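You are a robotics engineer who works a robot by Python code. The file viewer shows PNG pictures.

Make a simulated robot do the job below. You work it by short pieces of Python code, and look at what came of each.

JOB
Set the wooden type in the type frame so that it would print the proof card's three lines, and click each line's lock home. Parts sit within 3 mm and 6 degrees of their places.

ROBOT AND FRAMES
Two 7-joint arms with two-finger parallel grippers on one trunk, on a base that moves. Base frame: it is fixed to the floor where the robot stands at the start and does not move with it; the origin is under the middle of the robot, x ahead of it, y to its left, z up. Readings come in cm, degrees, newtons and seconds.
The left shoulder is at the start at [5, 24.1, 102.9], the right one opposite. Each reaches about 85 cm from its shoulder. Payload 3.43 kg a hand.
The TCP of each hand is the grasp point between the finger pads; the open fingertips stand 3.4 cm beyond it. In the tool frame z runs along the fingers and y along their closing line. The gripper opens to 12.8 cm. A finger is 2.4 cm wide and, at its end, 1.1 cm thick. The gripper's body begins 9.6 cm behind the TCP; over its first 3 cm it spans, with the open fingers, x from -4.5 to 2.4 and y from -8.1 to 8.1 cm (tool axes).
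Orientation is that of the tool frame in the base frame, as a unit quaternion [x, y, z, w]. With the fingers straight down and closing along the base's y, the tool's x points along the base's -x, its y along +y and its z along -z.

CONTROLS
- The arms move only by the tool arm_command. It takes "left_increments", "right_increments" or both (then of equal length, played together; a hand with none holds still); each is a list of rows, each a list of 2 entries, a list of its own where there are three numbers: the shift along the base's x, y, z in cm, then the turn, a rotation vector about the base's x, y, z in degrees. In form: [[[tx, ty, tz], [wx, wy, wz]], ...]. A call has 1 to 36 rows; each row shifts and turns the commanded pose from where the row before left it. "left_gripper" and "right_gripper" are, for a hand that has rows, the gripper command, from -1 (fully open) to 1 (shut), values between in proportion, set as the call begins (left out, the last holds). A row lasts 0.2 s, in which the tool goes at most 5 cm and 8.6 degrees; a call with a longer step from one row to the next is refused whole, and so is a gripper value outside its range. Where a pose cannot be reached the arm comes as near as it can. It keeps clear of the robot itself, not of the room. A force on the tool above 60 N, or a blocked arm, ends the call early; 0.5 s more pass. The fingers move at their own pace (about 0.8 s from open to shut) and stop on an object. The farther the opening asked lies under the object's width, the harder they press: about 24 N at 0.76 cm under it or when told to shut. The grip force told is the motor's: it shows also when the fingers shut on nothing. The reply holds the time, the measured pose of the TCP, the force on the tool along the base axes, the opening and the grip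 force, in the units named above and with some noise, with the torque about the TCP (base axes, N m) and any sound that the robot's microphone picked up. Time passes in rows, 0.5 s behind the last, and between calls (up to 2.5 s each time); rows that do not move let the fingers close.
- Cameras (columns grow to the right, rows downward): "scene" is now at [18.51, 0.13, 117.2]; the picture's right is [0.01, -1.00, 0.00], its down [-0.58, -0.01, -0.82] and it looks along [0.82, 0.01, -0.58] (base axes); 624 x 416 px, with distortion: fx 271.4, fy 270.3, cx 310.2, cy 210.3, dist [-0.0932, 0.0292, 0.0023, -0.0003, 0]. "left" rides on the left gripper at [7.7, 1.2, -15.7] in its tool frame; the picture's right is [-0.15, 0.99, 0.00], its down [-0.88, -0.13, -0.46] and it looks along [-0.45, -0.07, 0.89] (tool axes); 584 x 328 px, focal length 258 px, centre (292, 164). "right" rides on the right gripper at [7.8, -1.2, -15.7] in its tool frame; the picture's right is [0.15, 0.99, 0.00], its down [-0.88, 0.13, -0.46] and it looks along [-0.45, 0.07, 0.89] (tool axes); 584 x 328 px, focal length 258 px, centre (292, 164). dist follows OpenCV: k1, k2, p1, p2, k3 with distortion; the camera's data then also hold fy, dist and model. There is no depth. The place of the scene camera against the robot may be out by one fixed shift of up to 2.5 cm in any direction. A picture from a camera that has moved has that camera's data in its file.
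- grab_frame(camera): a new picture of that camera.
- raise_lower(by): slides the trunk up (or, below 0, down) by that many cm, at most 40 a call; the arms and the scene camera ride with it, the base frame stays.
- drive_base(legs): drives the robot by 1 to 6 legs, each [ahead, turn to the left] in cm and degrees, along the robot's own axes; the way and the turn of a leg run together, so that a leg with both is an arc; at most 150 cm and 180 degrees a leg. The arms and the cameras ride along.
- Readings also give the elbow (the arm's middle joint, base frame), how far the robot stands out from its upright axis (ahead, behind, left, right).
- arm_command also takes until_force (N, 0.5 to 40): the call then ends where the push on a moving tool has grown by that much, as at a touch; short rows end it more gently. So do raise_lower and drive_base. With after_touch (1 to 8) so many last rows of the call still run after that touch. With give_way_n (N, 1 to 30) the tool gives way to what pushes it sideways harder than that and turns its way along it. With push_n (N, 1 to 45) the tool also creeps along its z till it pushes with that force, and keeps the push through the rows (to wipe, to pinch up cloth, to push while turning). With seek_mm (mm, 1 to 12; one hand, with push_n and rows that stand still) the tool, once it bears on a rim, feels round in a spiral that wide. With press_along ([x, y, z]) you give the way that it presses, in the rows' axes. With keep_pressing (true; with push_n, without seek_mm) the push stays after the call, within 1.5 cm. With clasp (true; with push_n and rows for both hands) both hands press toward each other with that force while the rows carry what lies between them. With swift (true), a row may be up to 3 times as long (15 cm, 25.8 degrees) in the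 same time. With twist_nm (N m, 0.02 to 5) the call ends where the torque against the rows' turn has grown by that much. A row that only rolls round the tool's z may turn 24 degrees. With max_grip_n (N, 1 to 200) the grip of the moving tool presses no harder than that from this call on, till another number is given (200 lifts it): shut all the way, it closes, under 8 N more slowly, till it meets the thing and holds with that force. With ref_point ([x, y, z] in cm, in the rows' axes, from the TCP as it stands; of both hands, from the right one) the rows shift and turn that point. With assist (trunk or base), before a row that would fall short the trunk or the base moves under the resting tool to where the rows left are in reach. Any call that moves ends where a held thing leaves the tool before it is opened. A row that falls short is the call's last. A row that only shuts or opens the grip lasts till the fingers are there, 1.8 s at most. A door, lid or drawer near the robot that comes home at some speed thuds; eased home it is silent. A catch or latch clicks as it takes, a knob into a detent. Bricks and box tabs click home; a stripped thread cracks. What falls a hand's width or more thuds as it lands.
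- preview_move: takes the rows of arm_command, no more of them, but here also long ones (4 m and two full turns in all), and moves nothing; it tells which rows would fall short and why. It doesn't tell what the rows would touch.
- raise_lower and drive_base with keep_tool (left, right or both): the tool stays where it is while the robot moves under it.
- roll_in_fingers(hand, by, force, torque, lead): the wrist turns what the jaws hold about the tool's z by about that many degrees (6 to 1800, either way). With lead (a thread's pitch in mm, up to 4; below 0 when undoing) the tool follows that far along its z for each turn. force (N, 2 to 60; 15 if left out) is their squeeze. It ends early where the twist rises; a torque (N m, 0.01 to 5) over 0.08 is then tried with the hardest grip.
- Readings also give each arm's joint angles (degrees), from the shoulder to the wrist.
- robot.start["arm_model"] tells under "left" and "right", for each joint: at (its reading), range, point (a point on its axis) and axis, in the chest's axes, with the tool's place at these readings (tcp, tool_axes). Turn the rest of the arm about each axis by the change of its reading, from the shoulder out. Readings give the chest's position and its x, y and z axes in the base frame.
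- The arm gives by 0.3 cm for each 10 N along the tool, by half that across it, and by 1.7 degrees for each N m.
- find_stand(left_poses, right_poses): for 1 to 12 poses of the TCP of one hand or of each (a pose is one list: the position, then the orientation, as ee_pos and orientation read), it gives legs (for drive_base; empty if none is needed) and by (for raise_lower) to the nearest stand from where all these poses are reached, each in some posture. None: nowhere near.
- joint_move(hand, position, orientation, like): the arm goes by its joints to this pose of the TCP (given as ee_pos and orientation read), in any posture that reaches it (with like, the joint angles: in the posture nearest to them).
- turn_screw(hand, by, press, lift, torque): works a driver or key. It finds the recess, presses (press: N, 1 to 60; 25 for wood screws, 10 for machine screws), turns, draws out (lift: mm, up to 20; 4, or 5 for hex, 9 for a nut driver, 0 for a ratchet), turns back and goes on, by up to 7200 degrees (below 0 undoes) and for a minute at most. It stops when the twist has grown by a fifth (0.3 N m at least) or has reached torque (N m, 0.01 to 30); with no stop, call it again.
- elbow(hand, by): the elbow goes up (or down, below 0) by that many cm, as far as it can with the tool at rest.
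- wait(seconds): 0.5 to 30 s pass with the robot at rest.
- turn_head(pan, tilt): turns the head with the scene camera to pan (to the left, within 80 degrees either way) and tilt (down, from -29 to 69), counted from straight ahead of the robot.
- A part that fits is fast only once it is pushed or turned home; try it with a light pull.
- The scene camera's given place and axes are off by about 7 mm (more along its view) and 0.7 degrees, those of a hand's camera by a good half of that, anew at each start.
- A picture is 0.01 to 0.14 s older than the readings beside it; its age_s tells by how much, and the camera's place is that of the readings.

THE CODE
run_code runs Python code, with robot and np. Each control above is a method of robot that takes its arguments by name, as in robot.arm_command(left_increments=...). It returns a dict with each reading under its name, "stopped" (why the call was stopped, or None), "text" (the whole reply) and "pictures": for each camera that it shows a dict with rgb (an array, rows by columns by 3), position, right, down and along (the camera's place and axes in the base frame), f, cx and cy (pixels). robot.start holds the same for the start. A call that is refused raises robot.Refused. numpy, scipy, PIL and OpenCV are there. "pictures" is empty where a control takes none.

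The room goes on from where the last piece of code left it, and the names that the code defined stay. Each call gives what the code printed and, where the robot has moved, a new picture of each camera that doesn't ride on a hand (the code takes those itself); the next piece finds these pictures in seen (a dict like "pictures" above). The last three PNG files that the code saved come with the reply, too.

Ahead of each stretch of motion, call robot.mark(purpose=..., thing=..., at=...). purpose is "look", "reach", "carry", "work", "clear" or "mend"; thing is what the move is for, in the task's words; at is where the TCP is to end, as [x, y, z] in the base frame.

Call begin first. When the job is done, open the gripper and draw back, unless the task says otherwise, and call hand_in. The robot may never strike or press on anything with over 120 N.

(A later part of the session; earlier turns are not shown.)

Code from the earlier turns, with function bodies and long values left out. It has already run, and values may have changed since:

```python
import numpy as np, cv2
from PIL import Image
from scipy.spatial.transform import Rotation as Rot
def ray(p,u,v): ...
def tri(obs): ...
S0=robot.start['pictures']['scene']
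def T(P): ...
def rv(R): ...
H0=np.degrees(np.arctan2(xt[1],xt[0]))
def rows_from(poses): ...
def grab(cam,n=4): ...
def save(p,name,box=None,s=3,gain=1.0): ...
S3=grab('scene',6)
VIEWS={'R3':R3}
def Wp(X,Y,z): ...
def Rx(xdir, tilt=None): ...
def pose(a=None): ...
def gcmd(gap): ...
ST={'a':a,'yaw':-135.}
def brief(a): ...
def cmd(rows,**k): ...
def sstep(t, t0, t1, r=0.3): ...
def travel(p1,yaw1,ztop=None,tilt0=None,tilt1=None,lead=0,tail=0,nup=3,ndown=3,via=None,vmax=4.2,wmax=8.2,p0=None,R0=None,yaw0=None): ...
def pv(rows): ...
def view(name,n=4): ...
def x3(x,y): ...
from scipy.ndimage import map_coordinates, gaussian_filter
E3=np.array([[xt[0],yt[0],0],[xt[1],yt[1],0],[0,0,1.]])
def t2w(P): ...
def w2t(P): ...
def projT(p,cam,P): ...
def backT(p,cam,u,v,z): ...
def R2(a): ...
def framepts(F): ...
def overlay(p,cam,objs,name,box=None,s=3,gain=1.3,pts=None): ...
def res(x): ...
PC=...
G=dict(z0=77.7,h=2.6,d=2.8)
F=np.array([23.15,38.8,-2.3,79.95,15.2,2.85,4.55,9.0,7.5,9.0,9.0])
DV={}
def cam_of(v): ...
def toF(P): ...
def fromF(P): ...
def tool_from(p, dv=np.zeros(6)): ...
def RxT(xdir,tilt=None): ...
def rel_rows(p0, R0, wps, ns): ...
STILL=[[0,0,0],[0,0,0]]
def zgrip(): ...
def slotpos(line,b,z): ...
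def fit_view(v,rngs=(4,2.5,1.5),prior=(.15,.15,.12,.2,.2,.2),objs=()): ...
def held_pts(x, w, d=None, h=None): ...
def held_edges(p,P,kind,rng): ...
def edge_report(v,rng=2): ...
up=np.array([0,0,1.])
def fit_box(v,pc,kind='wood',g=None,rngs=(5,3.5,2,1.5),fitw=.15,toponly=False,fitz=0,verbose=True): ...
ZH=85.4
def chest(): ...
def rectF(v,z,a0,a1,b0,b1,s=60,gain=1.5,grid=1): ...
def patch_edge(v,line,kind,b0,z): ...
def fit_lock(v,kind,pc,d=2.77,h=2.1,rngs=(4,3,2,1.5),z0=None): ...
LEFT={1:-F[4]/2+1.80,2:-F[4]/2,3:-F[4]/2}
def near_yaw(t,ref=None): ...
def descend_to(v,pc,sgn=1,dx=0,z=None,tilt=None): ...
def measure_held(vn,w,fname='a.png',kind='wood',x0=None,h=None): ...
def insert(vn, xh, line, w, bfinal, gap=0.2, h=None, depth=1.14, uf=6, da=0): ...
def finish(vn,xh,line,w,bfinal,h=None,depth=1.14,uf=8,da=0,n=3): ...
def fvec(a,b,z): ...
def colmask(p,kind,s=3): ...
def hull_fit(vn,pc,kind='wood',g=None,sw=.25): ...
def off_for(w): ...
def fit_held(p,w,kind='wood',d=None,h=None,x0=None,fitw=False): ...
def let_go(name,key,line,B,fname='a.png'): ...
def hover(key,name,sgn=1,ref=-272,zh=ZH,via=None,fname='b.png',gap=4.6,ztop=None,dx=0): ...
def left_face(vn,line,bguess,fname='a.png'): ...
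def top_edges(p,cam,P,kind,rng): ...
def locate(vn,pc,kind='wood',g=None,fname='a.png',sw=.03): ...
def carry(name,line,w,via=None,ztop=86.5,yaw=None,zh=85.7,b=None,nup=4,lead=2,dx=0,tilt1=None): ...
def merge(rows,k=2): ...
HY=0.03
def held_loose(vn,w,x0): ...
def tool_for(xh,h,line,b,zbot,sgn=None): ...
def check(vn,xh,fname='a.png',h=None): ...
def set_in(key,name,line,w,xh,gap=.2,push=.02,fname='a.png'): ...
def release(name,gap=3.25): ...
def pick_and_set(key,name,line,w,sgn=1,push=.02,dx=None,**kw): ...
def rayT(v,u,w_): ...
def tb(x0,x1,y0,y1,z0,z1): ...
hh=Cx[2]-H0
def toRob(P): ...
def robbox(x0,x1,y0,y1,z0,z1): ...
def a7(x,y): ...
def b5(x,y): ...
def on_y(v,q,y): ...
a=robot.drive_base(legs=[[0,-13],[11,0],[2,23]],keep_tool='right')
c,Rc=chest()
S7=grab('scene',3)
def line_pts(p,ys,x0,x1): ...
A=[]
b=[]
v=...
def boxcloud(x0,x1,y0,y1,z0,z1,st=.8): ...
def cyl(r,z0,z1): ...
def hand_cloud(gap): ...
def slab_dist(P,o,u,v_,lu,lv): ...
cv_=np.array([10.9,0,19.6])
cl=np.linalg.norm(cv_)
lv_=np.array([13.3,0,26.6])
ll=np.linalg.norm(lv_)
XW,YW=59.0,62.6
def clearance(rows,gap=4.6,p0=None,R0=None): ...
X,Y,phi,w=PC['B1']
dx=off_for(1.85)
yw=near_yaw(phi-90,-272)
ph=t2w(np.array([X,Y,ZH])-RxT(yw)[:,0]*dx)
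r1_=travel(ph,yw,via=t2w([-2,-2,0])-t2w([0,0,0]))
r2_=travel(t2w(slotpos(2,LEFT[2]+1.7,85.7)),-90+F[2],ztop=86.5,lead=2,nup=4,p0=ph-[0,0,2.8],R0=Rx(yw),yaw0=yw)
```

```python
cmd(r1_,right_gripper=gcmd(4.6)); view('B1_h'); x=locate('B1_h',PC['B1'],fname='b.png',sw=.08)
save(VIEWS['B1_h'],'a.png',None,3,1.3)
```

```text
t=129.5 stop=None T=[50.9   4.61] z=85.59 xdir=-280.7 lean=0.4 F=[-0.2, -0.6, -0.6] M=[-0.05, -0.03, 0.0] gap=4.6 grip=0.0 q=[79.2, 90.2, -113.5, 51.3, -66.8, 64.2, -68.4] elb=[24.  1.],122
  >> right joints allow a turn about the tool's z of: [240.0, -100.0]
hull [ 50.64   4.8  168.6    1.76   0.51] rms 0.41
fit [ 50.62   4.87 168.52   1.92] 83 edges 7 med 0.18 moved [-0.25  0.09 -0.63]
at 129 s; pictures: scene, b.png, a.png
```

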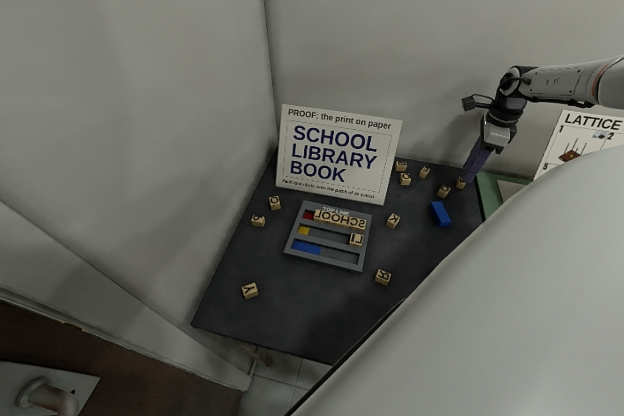

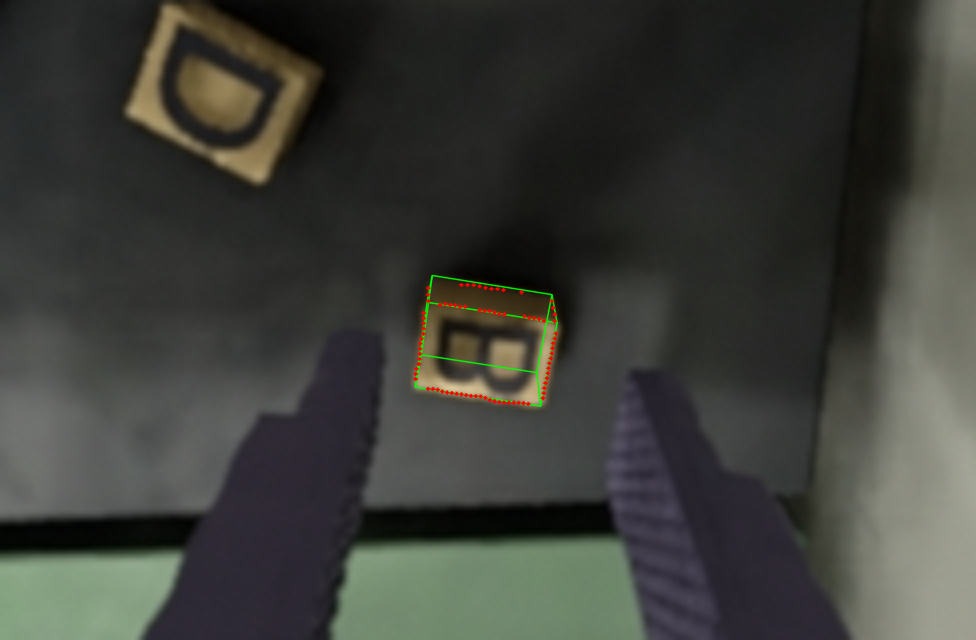

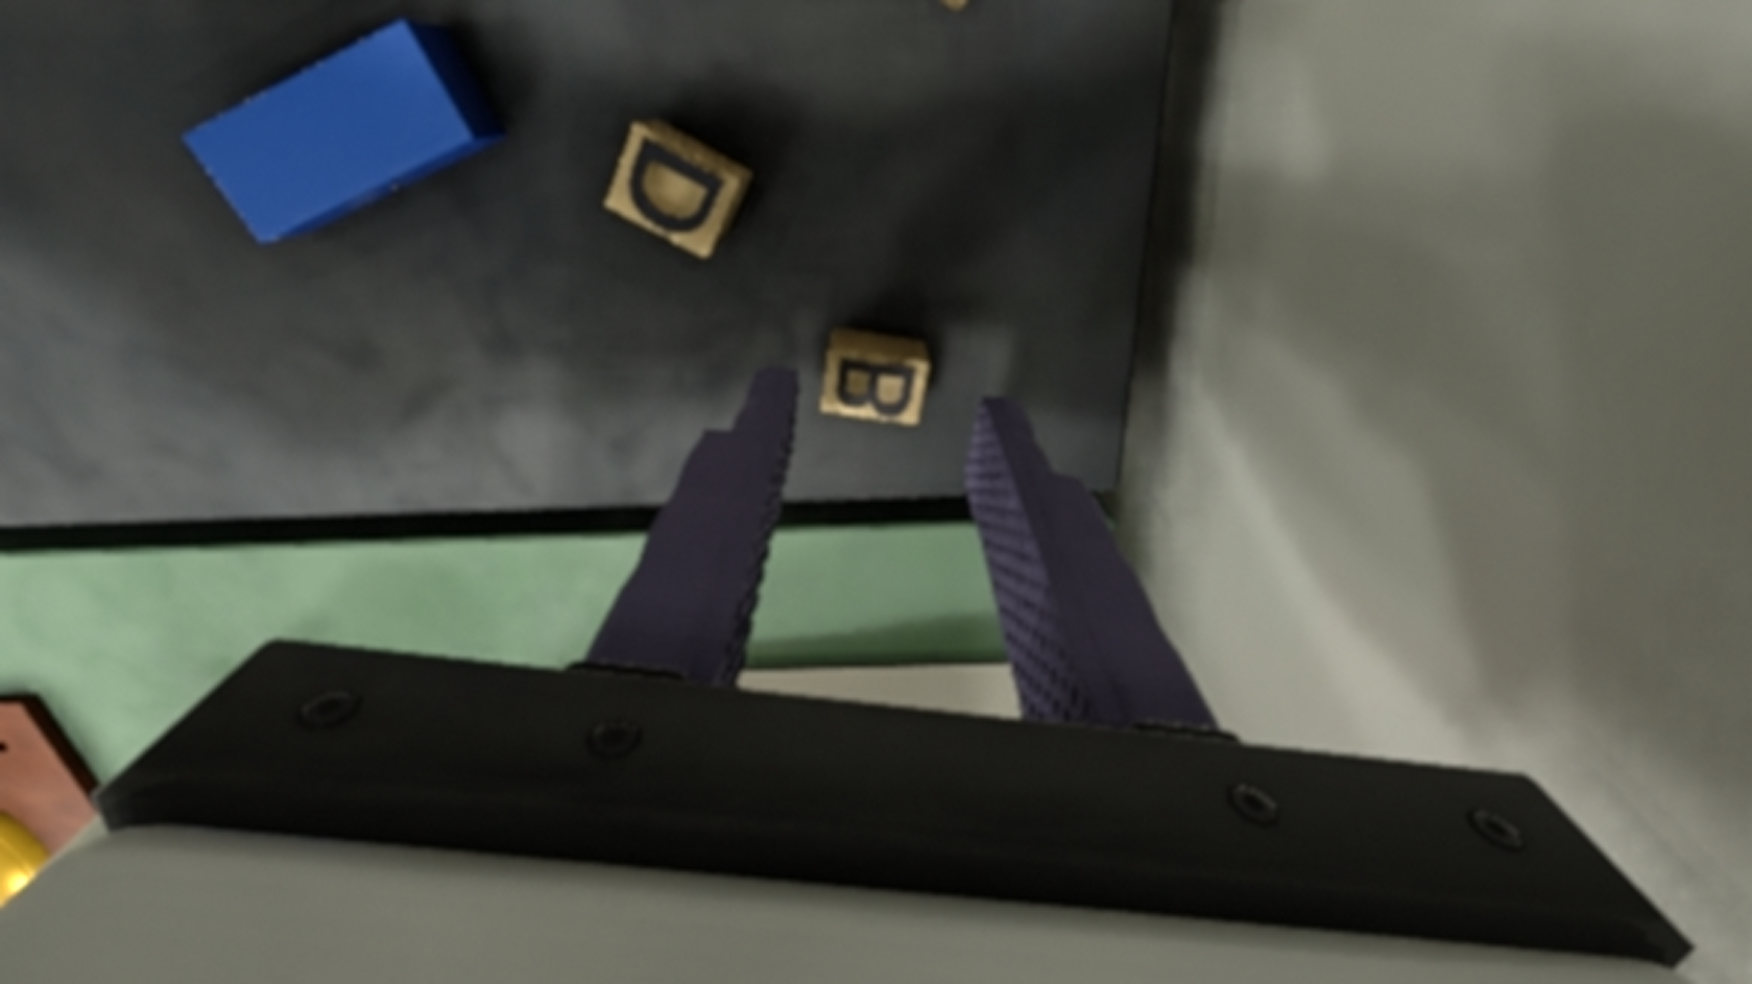

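```python
PC['B1']=np.array([50.62,4.85,168.5,1.88])
def tv(a_,b_,z=0): return E3@np.array([a_,b_,z],float)
def carry(name,line,w,via=None,ztop=86.5,yaw=None,zh=85.7,b=None,nup=4,lead=2,dx=0,tilt1=None,rows=None):
    b=LEFT[line]+w/2+.2 if b is None else b; tgt=slotpos(line,b+dx,zh)-R2(F[2])@[.03,0,0]
    rows=rows(t2w(tgt),yaw) if rows else travel(t2w(tgt),yaw,ztop=ztop,lead=lead,nup=nup,ndown=3,via=via,tilt1=tilt1)
    if not pv(rows) or clearance(rows,2.8)<.2: raise RuntimeError('short')
    robot.mark(purpose='carry',thing=f'{name} to line {line}',at=t2w(slotpos(line,b+dx-.2,83.3)).round(1).tolist())
    a=cmd([STILL]+rows,right_gripper=gcmd(2.0))
    if a['stopped'] or not 2.5<a['right_finger_gap']<2.85: raise RuntimeError('grip')
    return a
def pick_and_set(key,name,line,w,sgn=1,push=.02,dx=None,yaw=None,stop=False,**kw):
    ST['sgn']=sgn; dx=off_for(w) if dx is None else dx; descend_to(key+'_h',PC[key],sgn=sgn,dx=dx*sgn); carry(name,line,w,dx=dx,yaw=F[2]+(yaw or -270),**kw)
    xh=measure_held(key+'_p',w-.01,x0=[-dx*sgn,HY,2.71,0.1,0],fname='c.png'); ST['xh']=xh
    if abs(xh[0]+dx*sgn)>.25: raise RuntimeError('in hand')
    if stop: return False
    B,ok=set_in(key,name,line,w,xh,push=push)
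    if ok: let_go(name,key,line,B)
    return ok
ok=pick_and_set('B1','type B',2,1.88,sgn=-1,yaw=-90,via=tv(-3,-2),stop=True)
```

```text
correction [-0.42 -0.35 -3.01] [ 0.1 -0.3 -0.8]
t=130.3 stop=None T=[50.34  3.81] z=82.67 xdir=-281.7 lean=0.2 F=[0.4, -0.3, 0.7] M=[-0.03, 0.03, -0.03] gap=4.6 grip=0.0 q=[74.3, 88.6, -117.0, 50.6, -59.9, 57.9, -69.7] elb=[24.  2.],121
  >> right joints allow a turn about the tool's z of: [240.0, -100.0]
preview 28 every row is in reach
clearance card, lantern card, back wall, left wall [ 6.8  4.1  1.8 21.6] at rows [16  0  0 27]
t=136.9 stop=None T=[23.51 35.76] z=85.61 xdir=-452.0 lean=0.2 F=[0.1, -0.5, 8.5] M=[-0.1, 0.13, -0.01] gap=2.7 grip=23.2 q=[82.1, 75.6, -108.8, 118.4, -105.0, 67.9, -166.7] elb=[27.  8.],121
  >> right joints allow a turn about the tool's z of: [340.0, 0.0]
view B1_p [-0.09  0.1  -0.02 -0.07 -0.06  0.02] 185 med 0.12
held [ 0.84  0.02  2.74  0.05 -0.44  1.87] 86 0.25
bottom a -0.03 b -4.9 -3.02 z-top 1.31 yaw -179.8
Traceback (most recent call last):
  File "code62", line 20, in <module>
    ok=pick_and_set('B1','type B',2,1.88,sgn=-1,yaw=-90,via=tv(-3,-2),stop=True)
  File "code62", line 15, in pick_and_set
    if abs(xh[0]+dx*sgn)>.25: raise RuntimeError('in hand')
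                              ^^^^^^^^^^^^^^^^^^^^^^^^^^^^^
RuntimeError: in hand
at 137 s; pictures: scene, c.png
```

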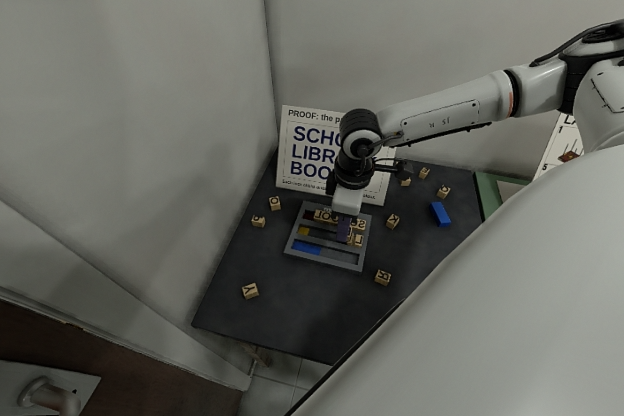

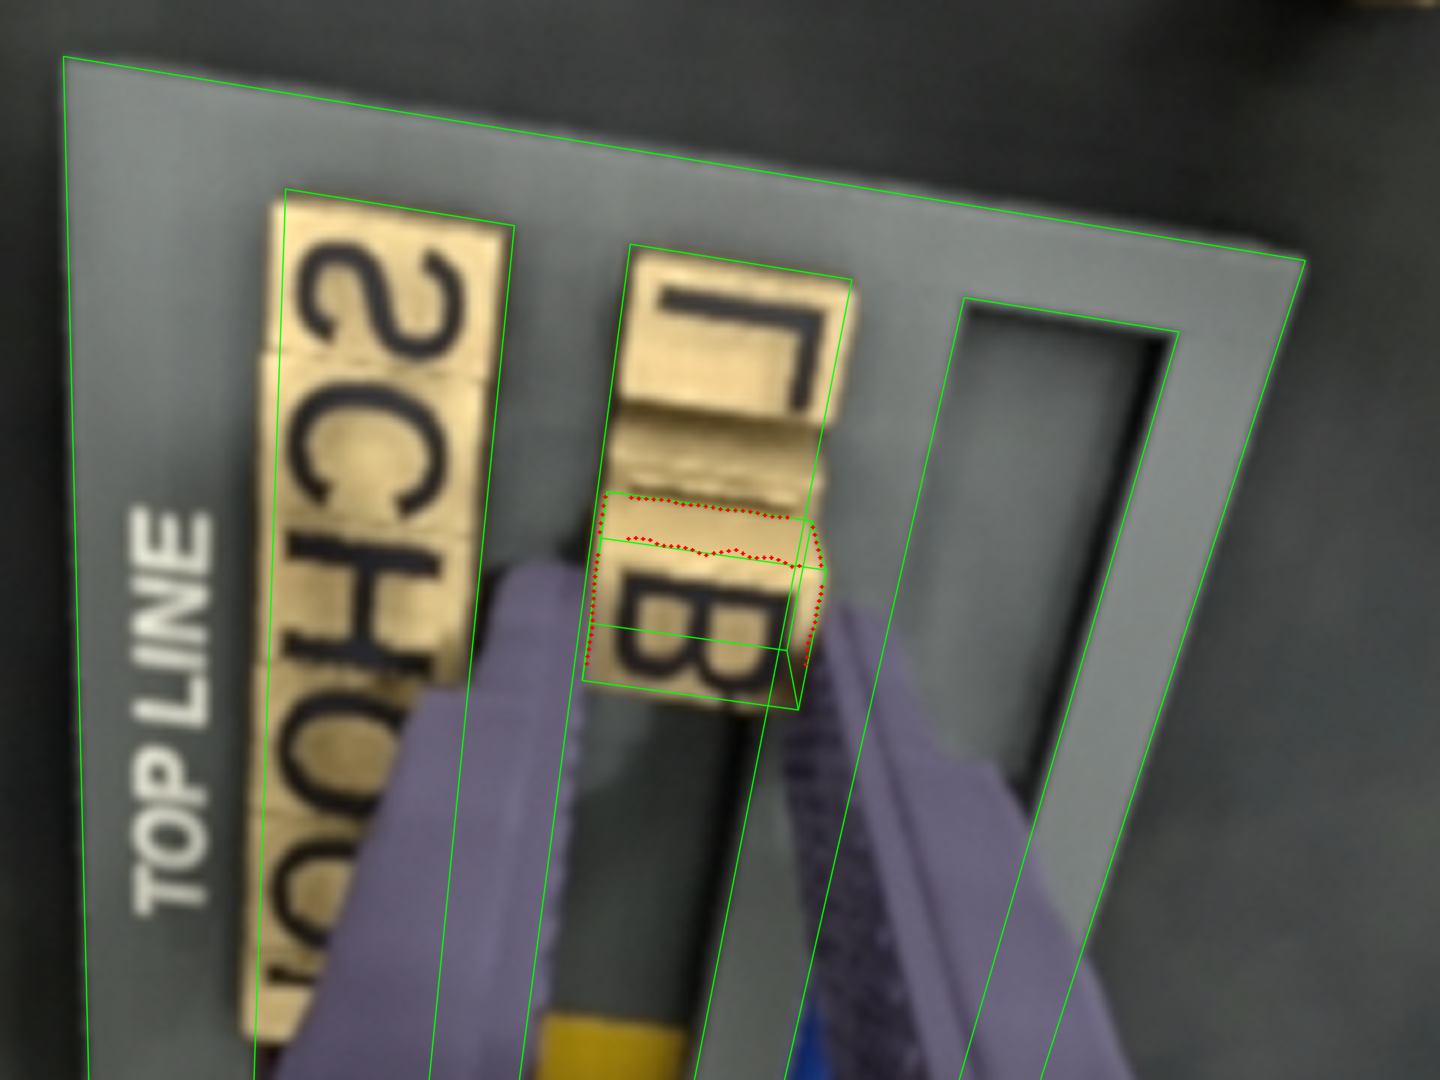

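```python
ST['yaw']=-92.0
p=VIEWS['B1_p'];cam=cam_of('B1_p'); zf=F[3]-1.2; b0=-5.1
im=overlay(p,cam,[],None,(265,80,330,135),22,1.2)
for th,col in((10,(255,0,0)),(20,(0,255,0)),(30,(0,0,255)),(40,(255,0,255))):
    t=np.radians(th)
    for uu,hh_ in((1.09,2.12),):
        b=b0-uu*np.cos(t)+hh_*np.sin(t); z=zf+uu*np.sin(t)+hh_*np.cos(t)
        uv=projT(p,cam,fromF(np.array([[-1.39,b,z],[1.39,b,z]]))); q=((uv-[265,80])+.5)*22
        cv2.line(im,tuple(q[0].astype(int)),tuple(q[1].astype(int)),col,1,cv2.LINE_AA); print(th,round(b,2),round(z-F[3],2))
Image.fromarray(im).save('a.png')
S=grab('scene',4); save(S,'b.png',(325,205,385,260),16,1.6)
```

```text
10 -5.81 1.08
20 -5.4 1.16
30 -4.98 1.18
40 -4.57 1.12
at 137 s; pictures: a.png, b.png
```

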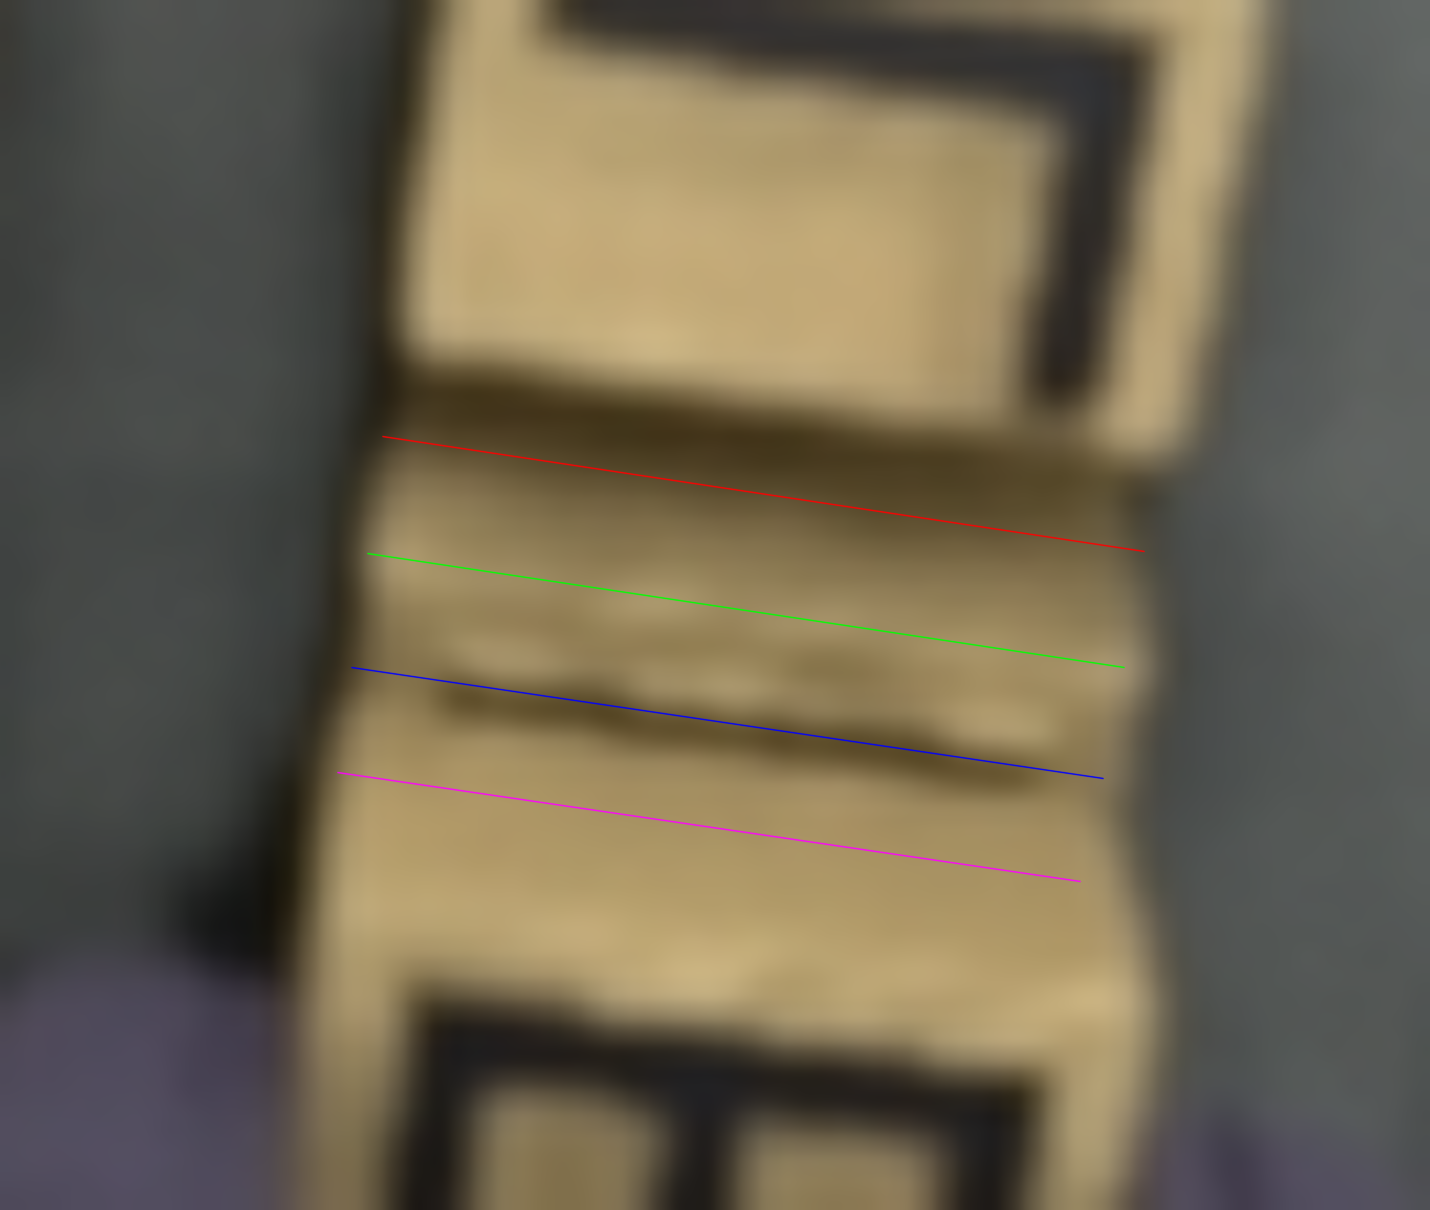

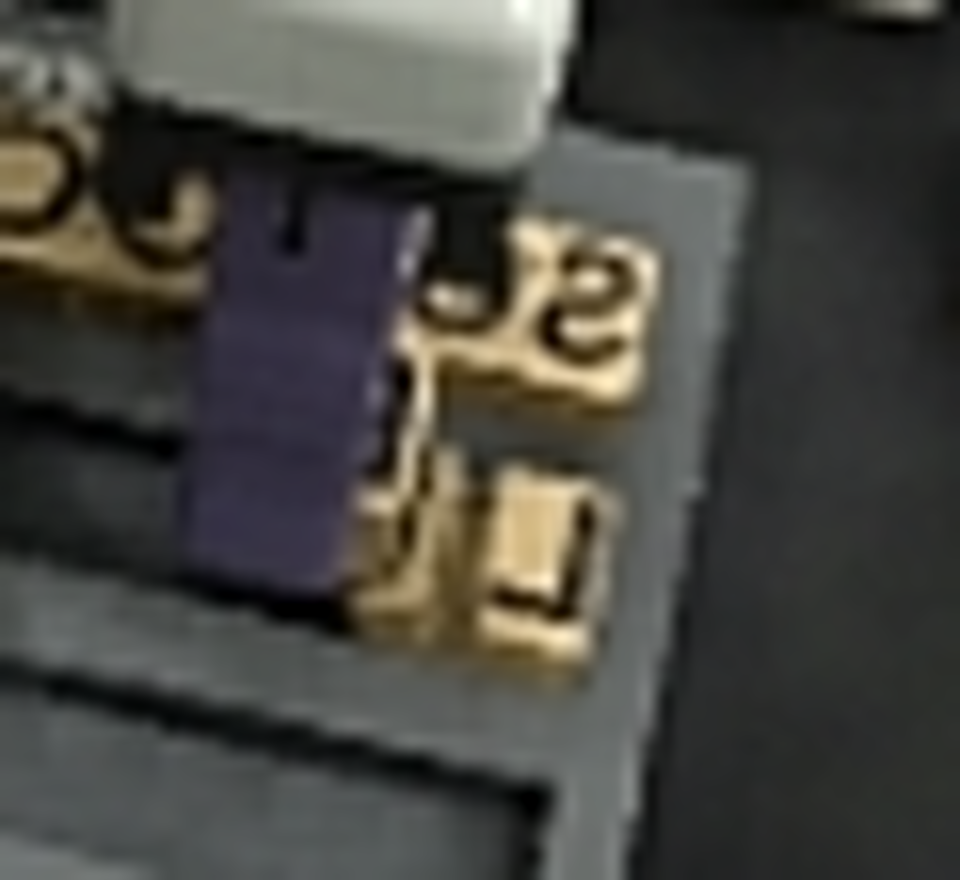

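```python
p_,_=pose(); robot.mark(purpose='mend',thing='type I, tipped by the B: let it stand up again',at=(p_+np.array(fvec(0,-.35,.7))).round(1).tolist())
cmd([[fvec(0,-.15,.08),[0,0,0]],[fvec(0,-.15,.12),[0,0,0]],[fvec(0,-.05,.3),[0,0,0]],[fvec(0,0,.35),[0,0,0]]])
xh=measure_held('B1_p',1.87,x0=[.84,HY,2.74,0.1,0],fname='c.png'); save(VIEWS['B1_p'],'a.png',(240,50,360,170),10,1.2)
```

```text
t=138.0 stop=None T=[23.43 35.3 ] z=86.29 xdir=-92.1 lean=0.1 F=[0.3, 0.5, 0.1] M=[-0.03, 0.02, -0.01] gap=2.7 grip=23.5 q=[82.6, 77.1, -108.3, 119.8, -104.8, 68.9, -166.9] elb=[27.  8.],121
  >> right joints allow a turn about the tool's z of: [340.0, 0.0]
view B1_p [-0.05  0.07  0.03 -0.   -0.02 -0.03] 174 med 0.09
held [ 0.84  0.02  2.76  0.05 -0.24  1.87] 87 0.17
bottom a -0.03 b -5.47 -3.59 z-top 1.89 yaw -179.8
at 138 s; pictures: scene, c.png, a.png
```

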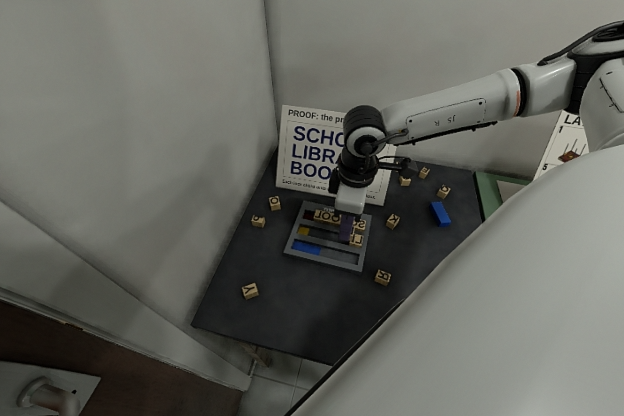

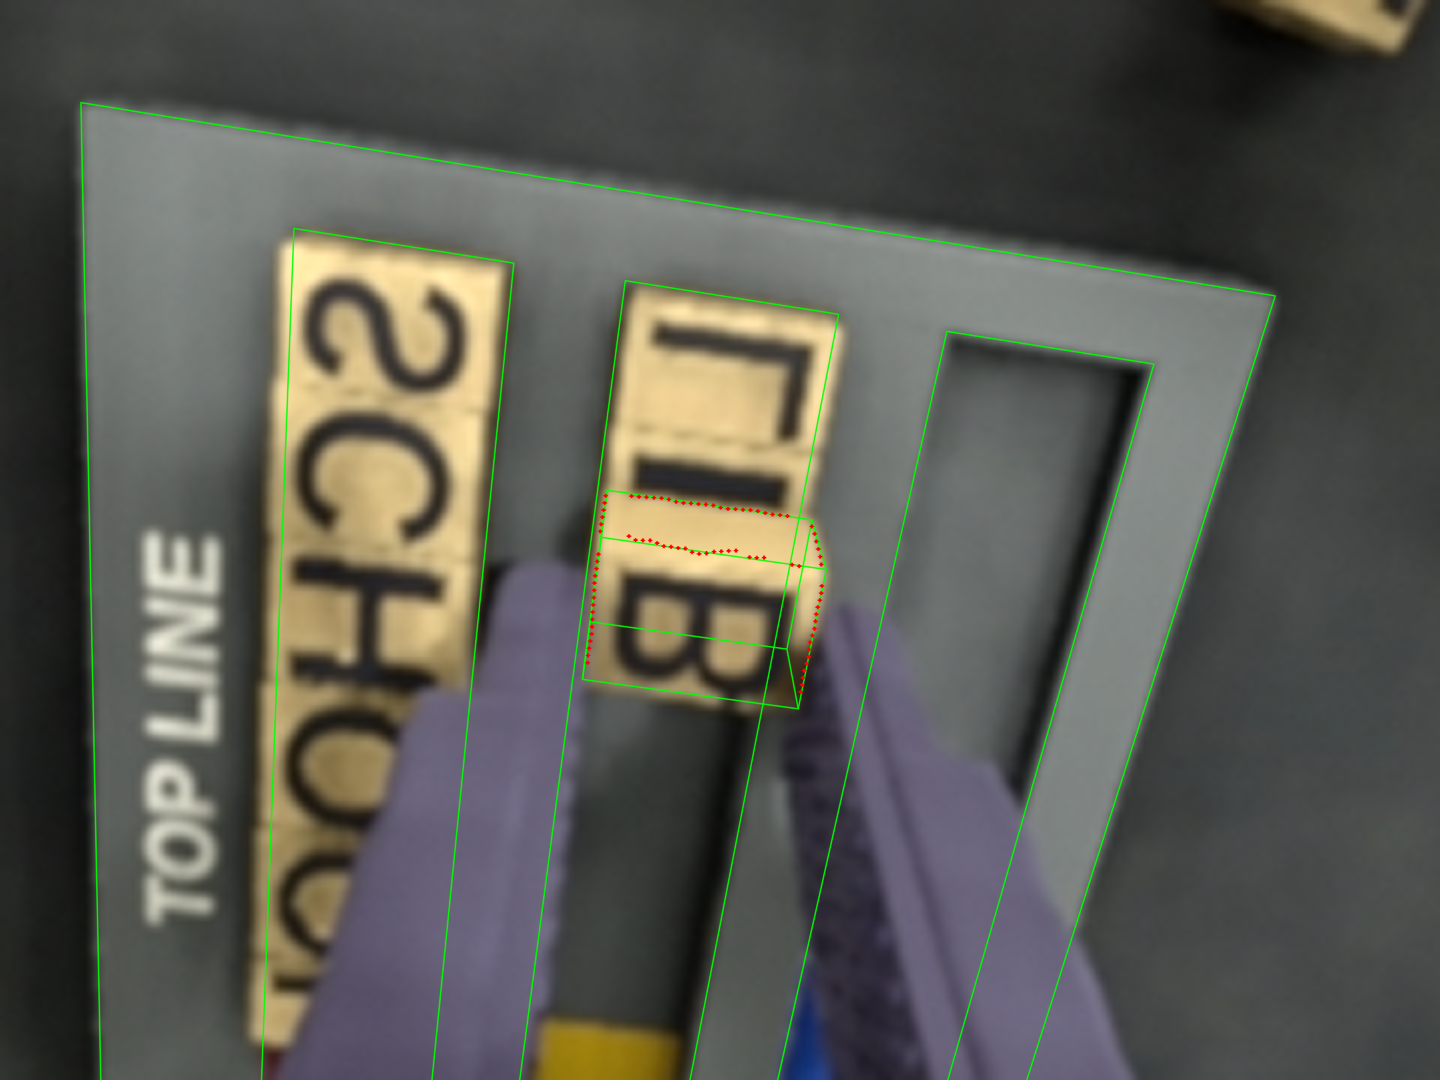

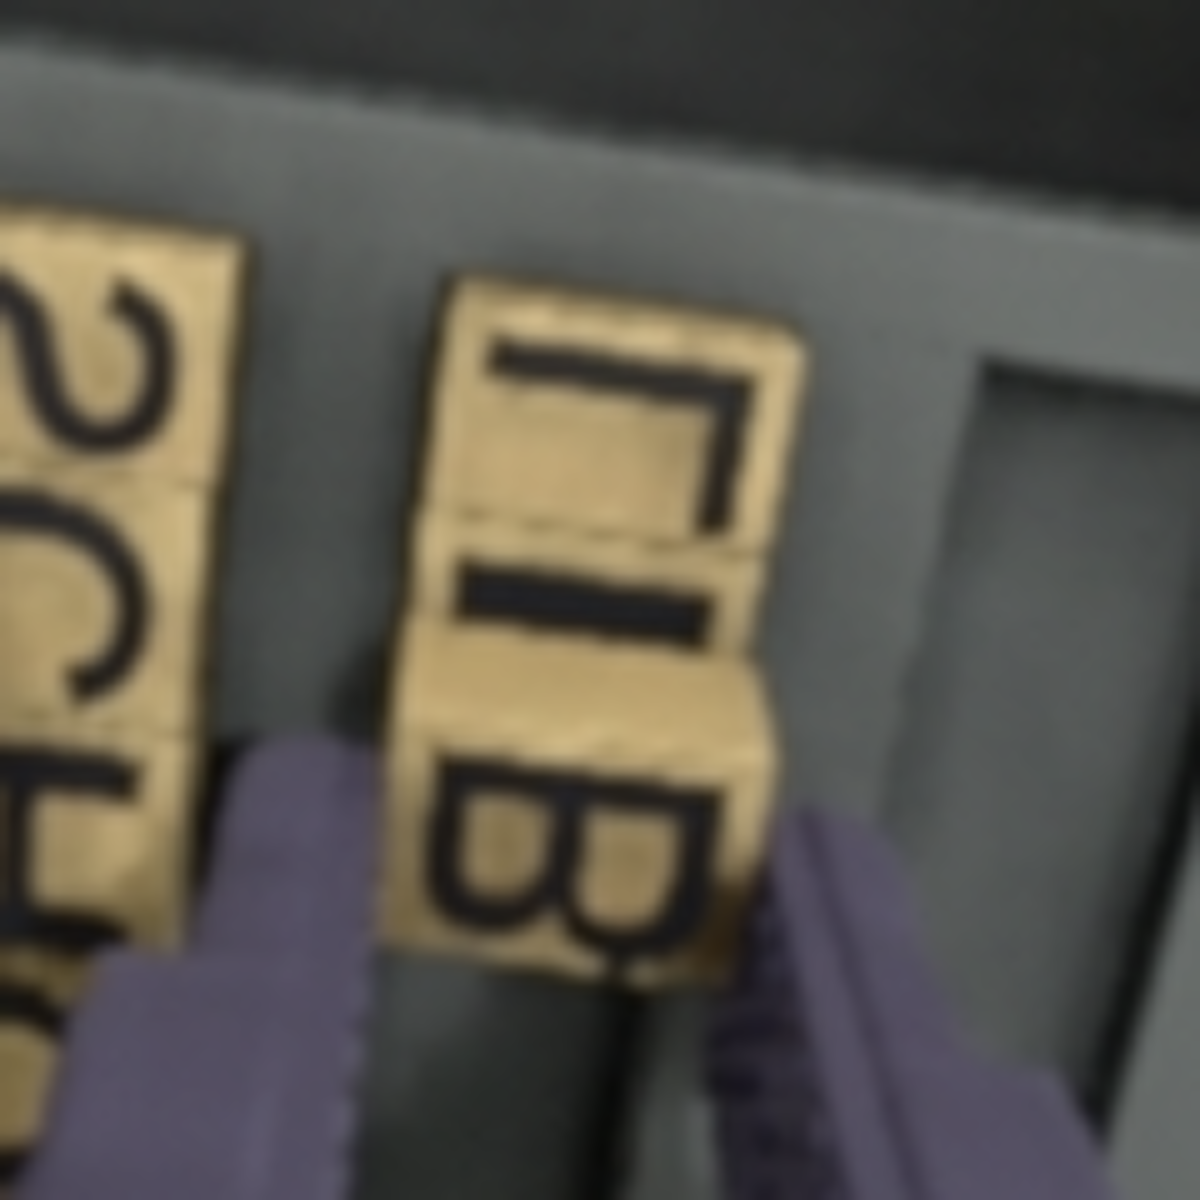

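```python
def insert(vn,xh,line,w,bfinal,gap=.25,h=None,depth=1.12,uf=6,da=0):
    h=h or G['h']; pt,Rt=tool_from(VIEWS[vn],DV[vn]); off=R2(F[2])@[da,0,0]
    p1,Rr=tool_for(xh,h,line,max(LEFT[line]+gap,bfinal)+w/2,F[3]); p2,_=tool_for(xh,h,line,bfinal+w/2,F[3]); p1=p1+off;p2=p2+off
    H=pt[2]-p1[2]; lat=toF(p1)[1]-toF(pt)[1]
    first=[(p1+up*max(H-.15,min(H,1.7)),Rr),2] if lat>.1 else [(p1+up*(H-.4),Rr),1]
    rows=rel_rows(pt,Rt,[first[0],(p1+up*.25,Rr),(p1-up*.3,Rr),(p2-up*depth,Rr)],[first[1],3,2,3])
    return cmd(rows,until_force=uf)
def carry(name,line,w,via=None,ztop=87.0,yaw=None,zh=86.2,b=None,nup=4,lead=2,dx=0,tilt1=None,rows=None):
    b=LEFT[line]+w/2+.35 if b is None else b; tgt=slotpos(line,b+dx,zh)-R2(F[2])@[.03,0,0]
    rows=rows(t2w(tgt),yaw) if rows else travel(t2w(tgt),yaw,ztop=ztop,lead=lead,tail=1,nup=nup,ndown=3,via=via,tilt1=tilt1)
    if not pv(rows) or clearance(rows,2.8)<.2: raise RuntimeError('short')
    robot.mark(purpose='carry',thing=f'{name} to line {line}',at=t2w(slotpos(line,b+dx-.35,83.3)).round(1).tolist())
    a=cmd([STILL]+rows,right_gripper=gcmd(2.0))
    if a['stopped'] or not 2.5<a['right_finger_gap']<2.85 or np.linalg.norm(a['right_force'])>3: raise RuntimeError('grip or touch')
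    return a
robot.mark(purpose='carry',thing='type B to line 2',at=t2w(slotpos(2,-3.3,83.3)).round(1).tolist())
LEFT[2]=-5.07
B,ok=set_in('B1','type B',2,1.88,xh,gap=.3,push=.02)
if ok: let_go('type B','B1',2,B)
```

```text
t=140.4 stop=None T=[23.52 35.76] z=83.39 xdir=-92.3 lean=0.2 F=[-0.5, -0.7, 2.4] M=[0.04, 0.07, -0.03] gap=2.7 grip=23.7 q=[78.9, 74.1, -109.4, 116.2, -107.0, 64.8, -166.1] elb=[27.  9.],120
  >> right joints allow a turn about the tool's z of: [340.0, 0.0]
view B1_d [-0.1   0.06  0.07  0.01 -0.07 -0.13] 188 med 0.09
bottom a 0.03 b -5.02 -3.15 z-top -1.02 yaw 0.1
force a,b,z [-0.2 -0.8  2.4] gap 0.05
t=142.1 stop=None T=[23.46 35.64] z=85.88 xdir=-92.3 lean=0.2 F=[0.4, 0.2, 0.9] M=[-0.02, -0.02, 0.02] gap=3.3 grip=0.0 q=[81.3, 76.1, -107.3, 118.8, -104.7, 68.7, -166.7] elb=[27.  8.],121
  >> right joints allow a turn about the tool's z of: [340.0, 0.0]
view B1_r [-0.08  0.03  0.03 -0.06  0.04 -0.11] 200 med 0.12
left face [-3.08 -3.07 -3.05 -3.07] expected -3.15
LEFT 2 -3.07 from the end 4.79
at 142 s; pictures: scene, a.png
```

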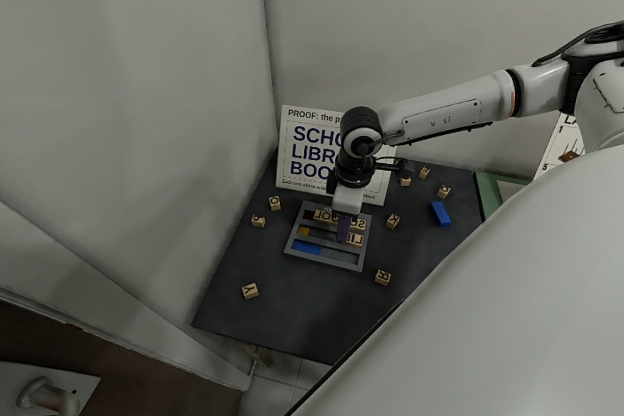

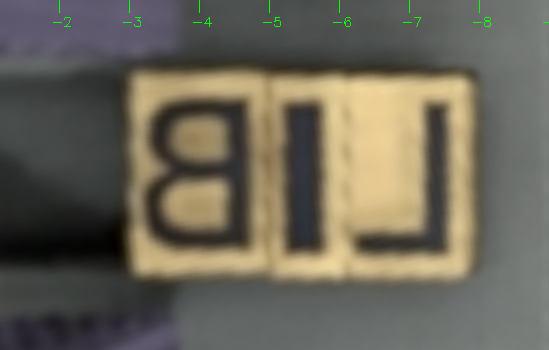

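```python
LEFT[2]=-3.11; XW=59.5
def curve(ctrl,z1,yaw1,ztop=None,lead=0,tail=0,nup=3,ndown=3,yspan=(0,1),vmax=4.2,wmax=8.2,p0=None,R0=None,yaw0=None):
    # Bezier in the table plane from the present place through control points ctrl (last = end)
    if p0 is None: p0,R0=pose(); yaw0=ST['yaw']
    C=np.array([T(p0)]+[c[:2] for c in ctrl],float); from scipy.special import comb
    u=np.linspace(0,1,300); k=len(C)-1; Q=sum(comb(k,i)*(u**i*(1-u)**(k-i))[:,None]*C[i] for i in range(k+1)); L=np.r_[0,np.cumsum(np.linalg.norm(np.diff(Q,axis=0),axis=1))]; L/=L[-1]
    t0=np.degrees(rv(R0@Rx(yaw0).T))
    for n in range(3,70):
        N=lead+n+tail; poses=[]
        for i in range(N+1):
            s=sstep(i,lead,lead+n,min(.3,3/n)); sy=sstep(i,lead+n*yspan[0],lead+n*yspan[1],min(.3,2.5/(n*(yspan[1]-yspan[0]))))
            z=p0[2]+(z1-p0[2])*s if ztop is None else p0[2]+(ztop-p0[2])*sstep(i,0,nup)+(z1-ztop)*sstep(i,N-ndown,N)
            poses.append((Wp(np.interp(s,L,Q[:,0]),np.interp(s,L,Q[:,1]),z),Rx(yaw0+(yaw1-yaw0)*sy,t0*(1-s))))
        poses[0]=(p0,R0); rows=rows_from(poses)
        if max(np.linalg.norm(r[0]) for r in rows)<=vmax and max(np.linalg.norm(r[1]) for r in rows)<=wmax: break
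    return rows
PC['B2']=np.array([53.2,22.5,-80,1.92]); X,Y,phi,w=PC['B2']; yw=-170
r1_=curve([(32,14),(54,10),(X,Y)],85.3,yw,yspan=(0,.7),vmax=3.6); pv(r1_); clearance(r1_+[[[0,0,-2.8],[0,0,0]]])
pg=Wp(X,Y,82.6); e=slotpos(3,LEFT[3]+1.3,0)
r2_=curve([(54,10),(30,12),e],86.2,-90+F[2],ztop=87,lead=2,tail=1,nup=4,yspan=(.3,1),p0=pg,R0=Rx(yw),yaw0=yw); clearance(r2_,2.8,pg,Rx(yw)); print(len(r2_))
pv(merge(r1_)+[[[0,0,-2.7],[0,0,0]]]+merge(r2_)+[[[0,0,-2.9],[0,0,0]]])
```

```text
preview 18 every row is in reach
clearance card, lantern card, back wall, left wall [ 1.4 14.5  0.8 21.7] at rows [15 12 16  0]
clearance card, lantern card, back wall, left wall [ 1.3 13.9  0.8 24.6] at rows [ 3  7  2 19]
21
preview 22 every row is in reach
at 142 s; pictures: scene
```

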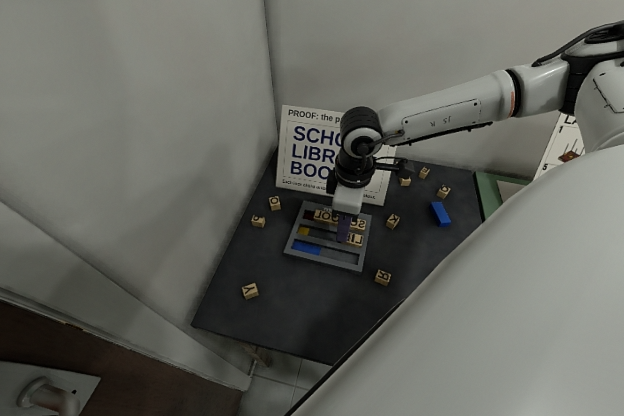

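```python
r1_=curve([(32,14),(54.3,9),(X,Y)],85.3,yw,yspan=(0,.7),vmax=2.8)
if pv(r1_) and clearance(r1_)>.5:
    robot.mark(purpose='reach',thing='type B behind the card',at=Wp(X,Y,82.6).round(1).tolist())
    cmd(r1_,right_gripper=gcmd(4.6)); view('B2_h'); x=locate('B2_h',PC['B2'],fname='b.png',sw=.04)
    save(VIEWS['B2_h'],'a.png',None,3,1.3)
```

```text
preview 19 every row is in reach
clearance card, lantern card, back wall, left wall [ 1.4 14.1  0.8 21.7] at rows [16 12 17  0]
t=146.4 stop=None T=[53.3  22.58] z=85.26 xdir=-170.0 lean=0.4 F=[-0.2, 0.1, -0.2] M=[-0.02, 0.02, 0.0] gap=4.61 grip=0.1 q=[79.5, 69.4, -109.6, 44.8, -70.9, 67.4, -162.4] elb=[28. 12.],120
  >> right joints allow a turn about the tool's z of: [340.0, -10.0]
hull [ 53.23  22.45 -80.04   1.88   0.68] rms 0.39
fit [ 53.21  22.45 -80.54   1.9 ] 93 edges 7 med 0.19 moved [ 0.01 -0.05 -0.54]
at 146 s; pictures: scene, b.png, a.png
```

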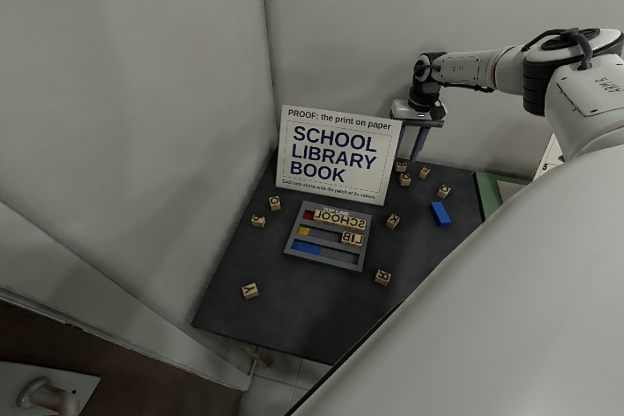

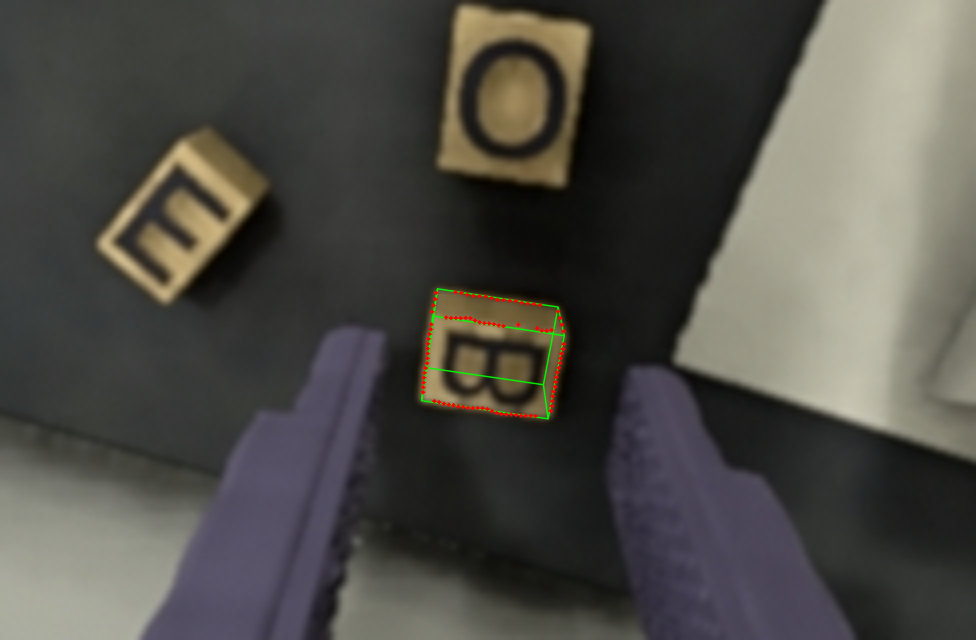

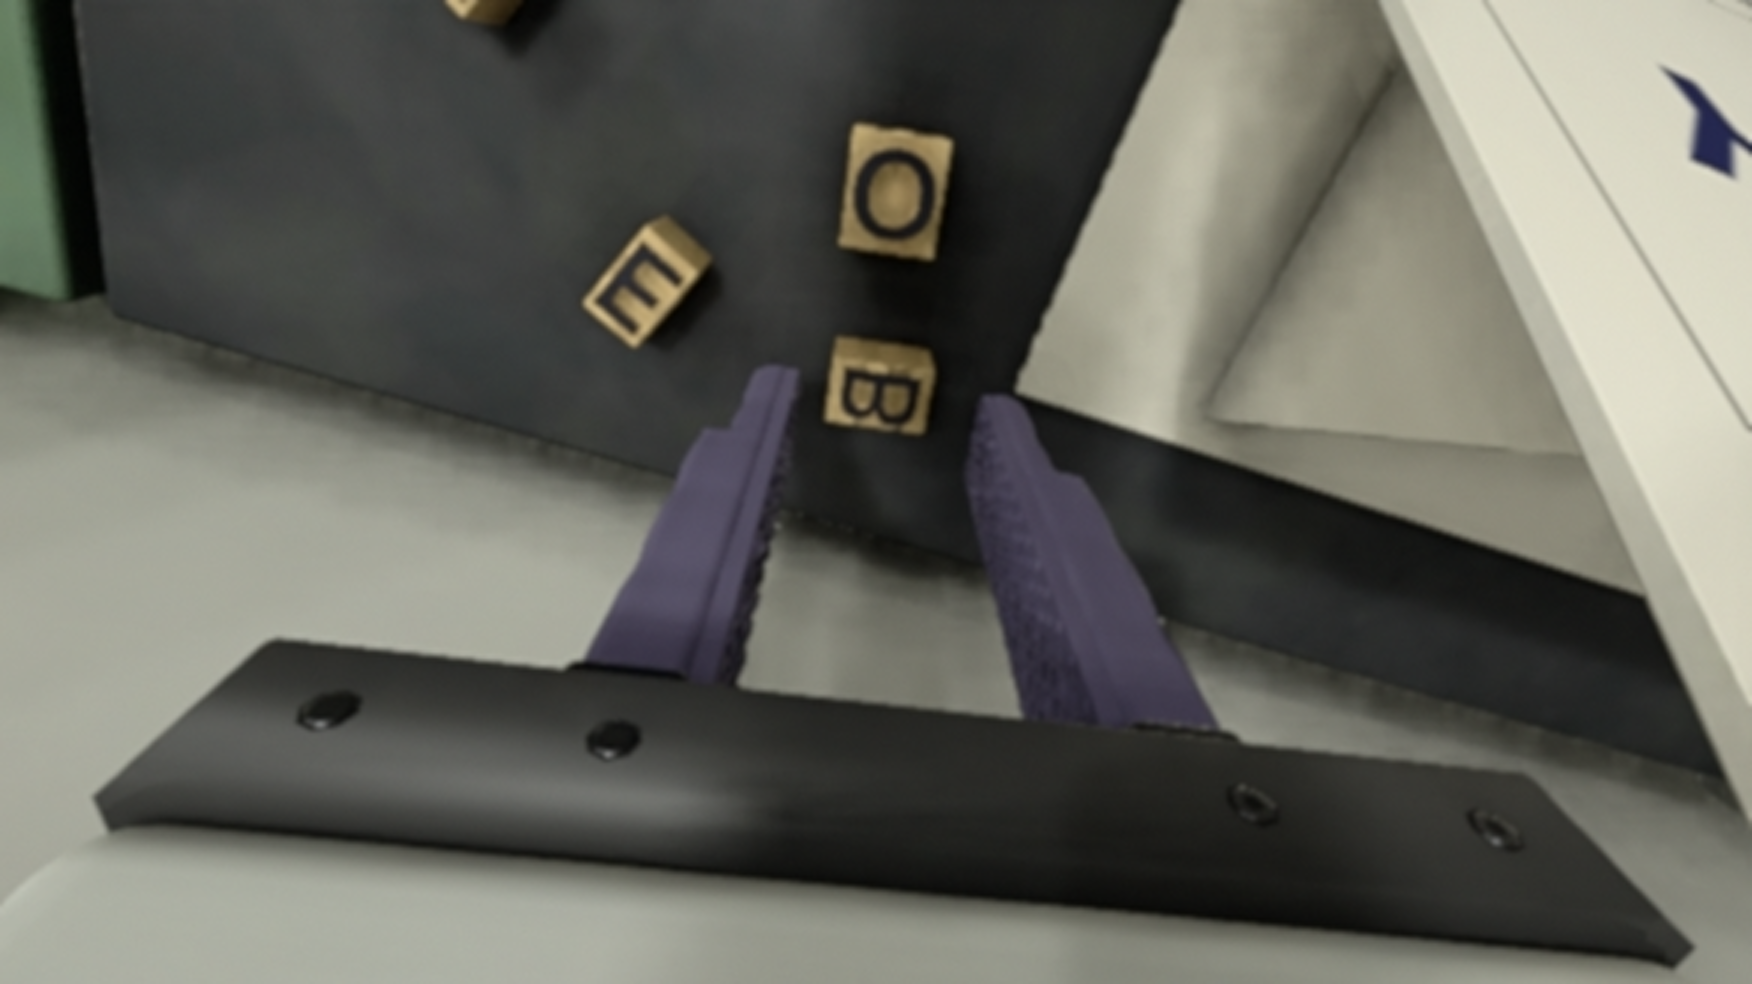

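```python
PC['B2']=x
PC['O3']=locate('B2_h',[48,21.3,7,2.41],fname=None); locate('B2_h',[53,15.1,-24,1.6],fname=None,sw=.2)
for q in((1210,415),(1585,455),(1017,390)): print('strut/plate foot',backT(VIEWS['B2_h'],cam_of('B2_h'),*x3(*q),78.2).round(1))
p,u,w_=rayT('B2_h',*x3(1400,65)); d=ray(p,u,w_); o=p['position']; Ys=backT(VIEWS['B2_h'],cam_of('B2_h'),*x3(1210,415),78.2)[1]; print('strut edge',(o+d*(Ys-o[1])/d[1]).round(1))
def rowsB2(tgt,yaw): return curve([(54.3,9),(30,12),w2t(tgt)],86.2,yaw,ztop=87,lead=2,tail=1,nup=4,yspan=(.3,1),vmax=3.6)
```

```text
hull [48.01 21.14 10.25  2.41  1.1 ] rms 0.25
fit [48.01 21.14 10.33  2.42] 92 edges 4 med 0.16 moved [ 0.01 -0.16  3.33]
hull [ 52.36  15.44 -25.24   1.71   0.5 ] rms 0.35
fit [ 52.34  15.47 -26.6    1.72] 92 edges 6 med 0.08 moved [-0.66  0.37 -2.6 ]
strut/plate foot [51.2 32.6 78.2]
strut/plate foot [48.6 44.6 78.2]
strut/plate foot [52.3 26.6 78.2]
strut edge [41.1 32.6 78. ]
at 146 s; pictures: none, as the robot has not moved
```

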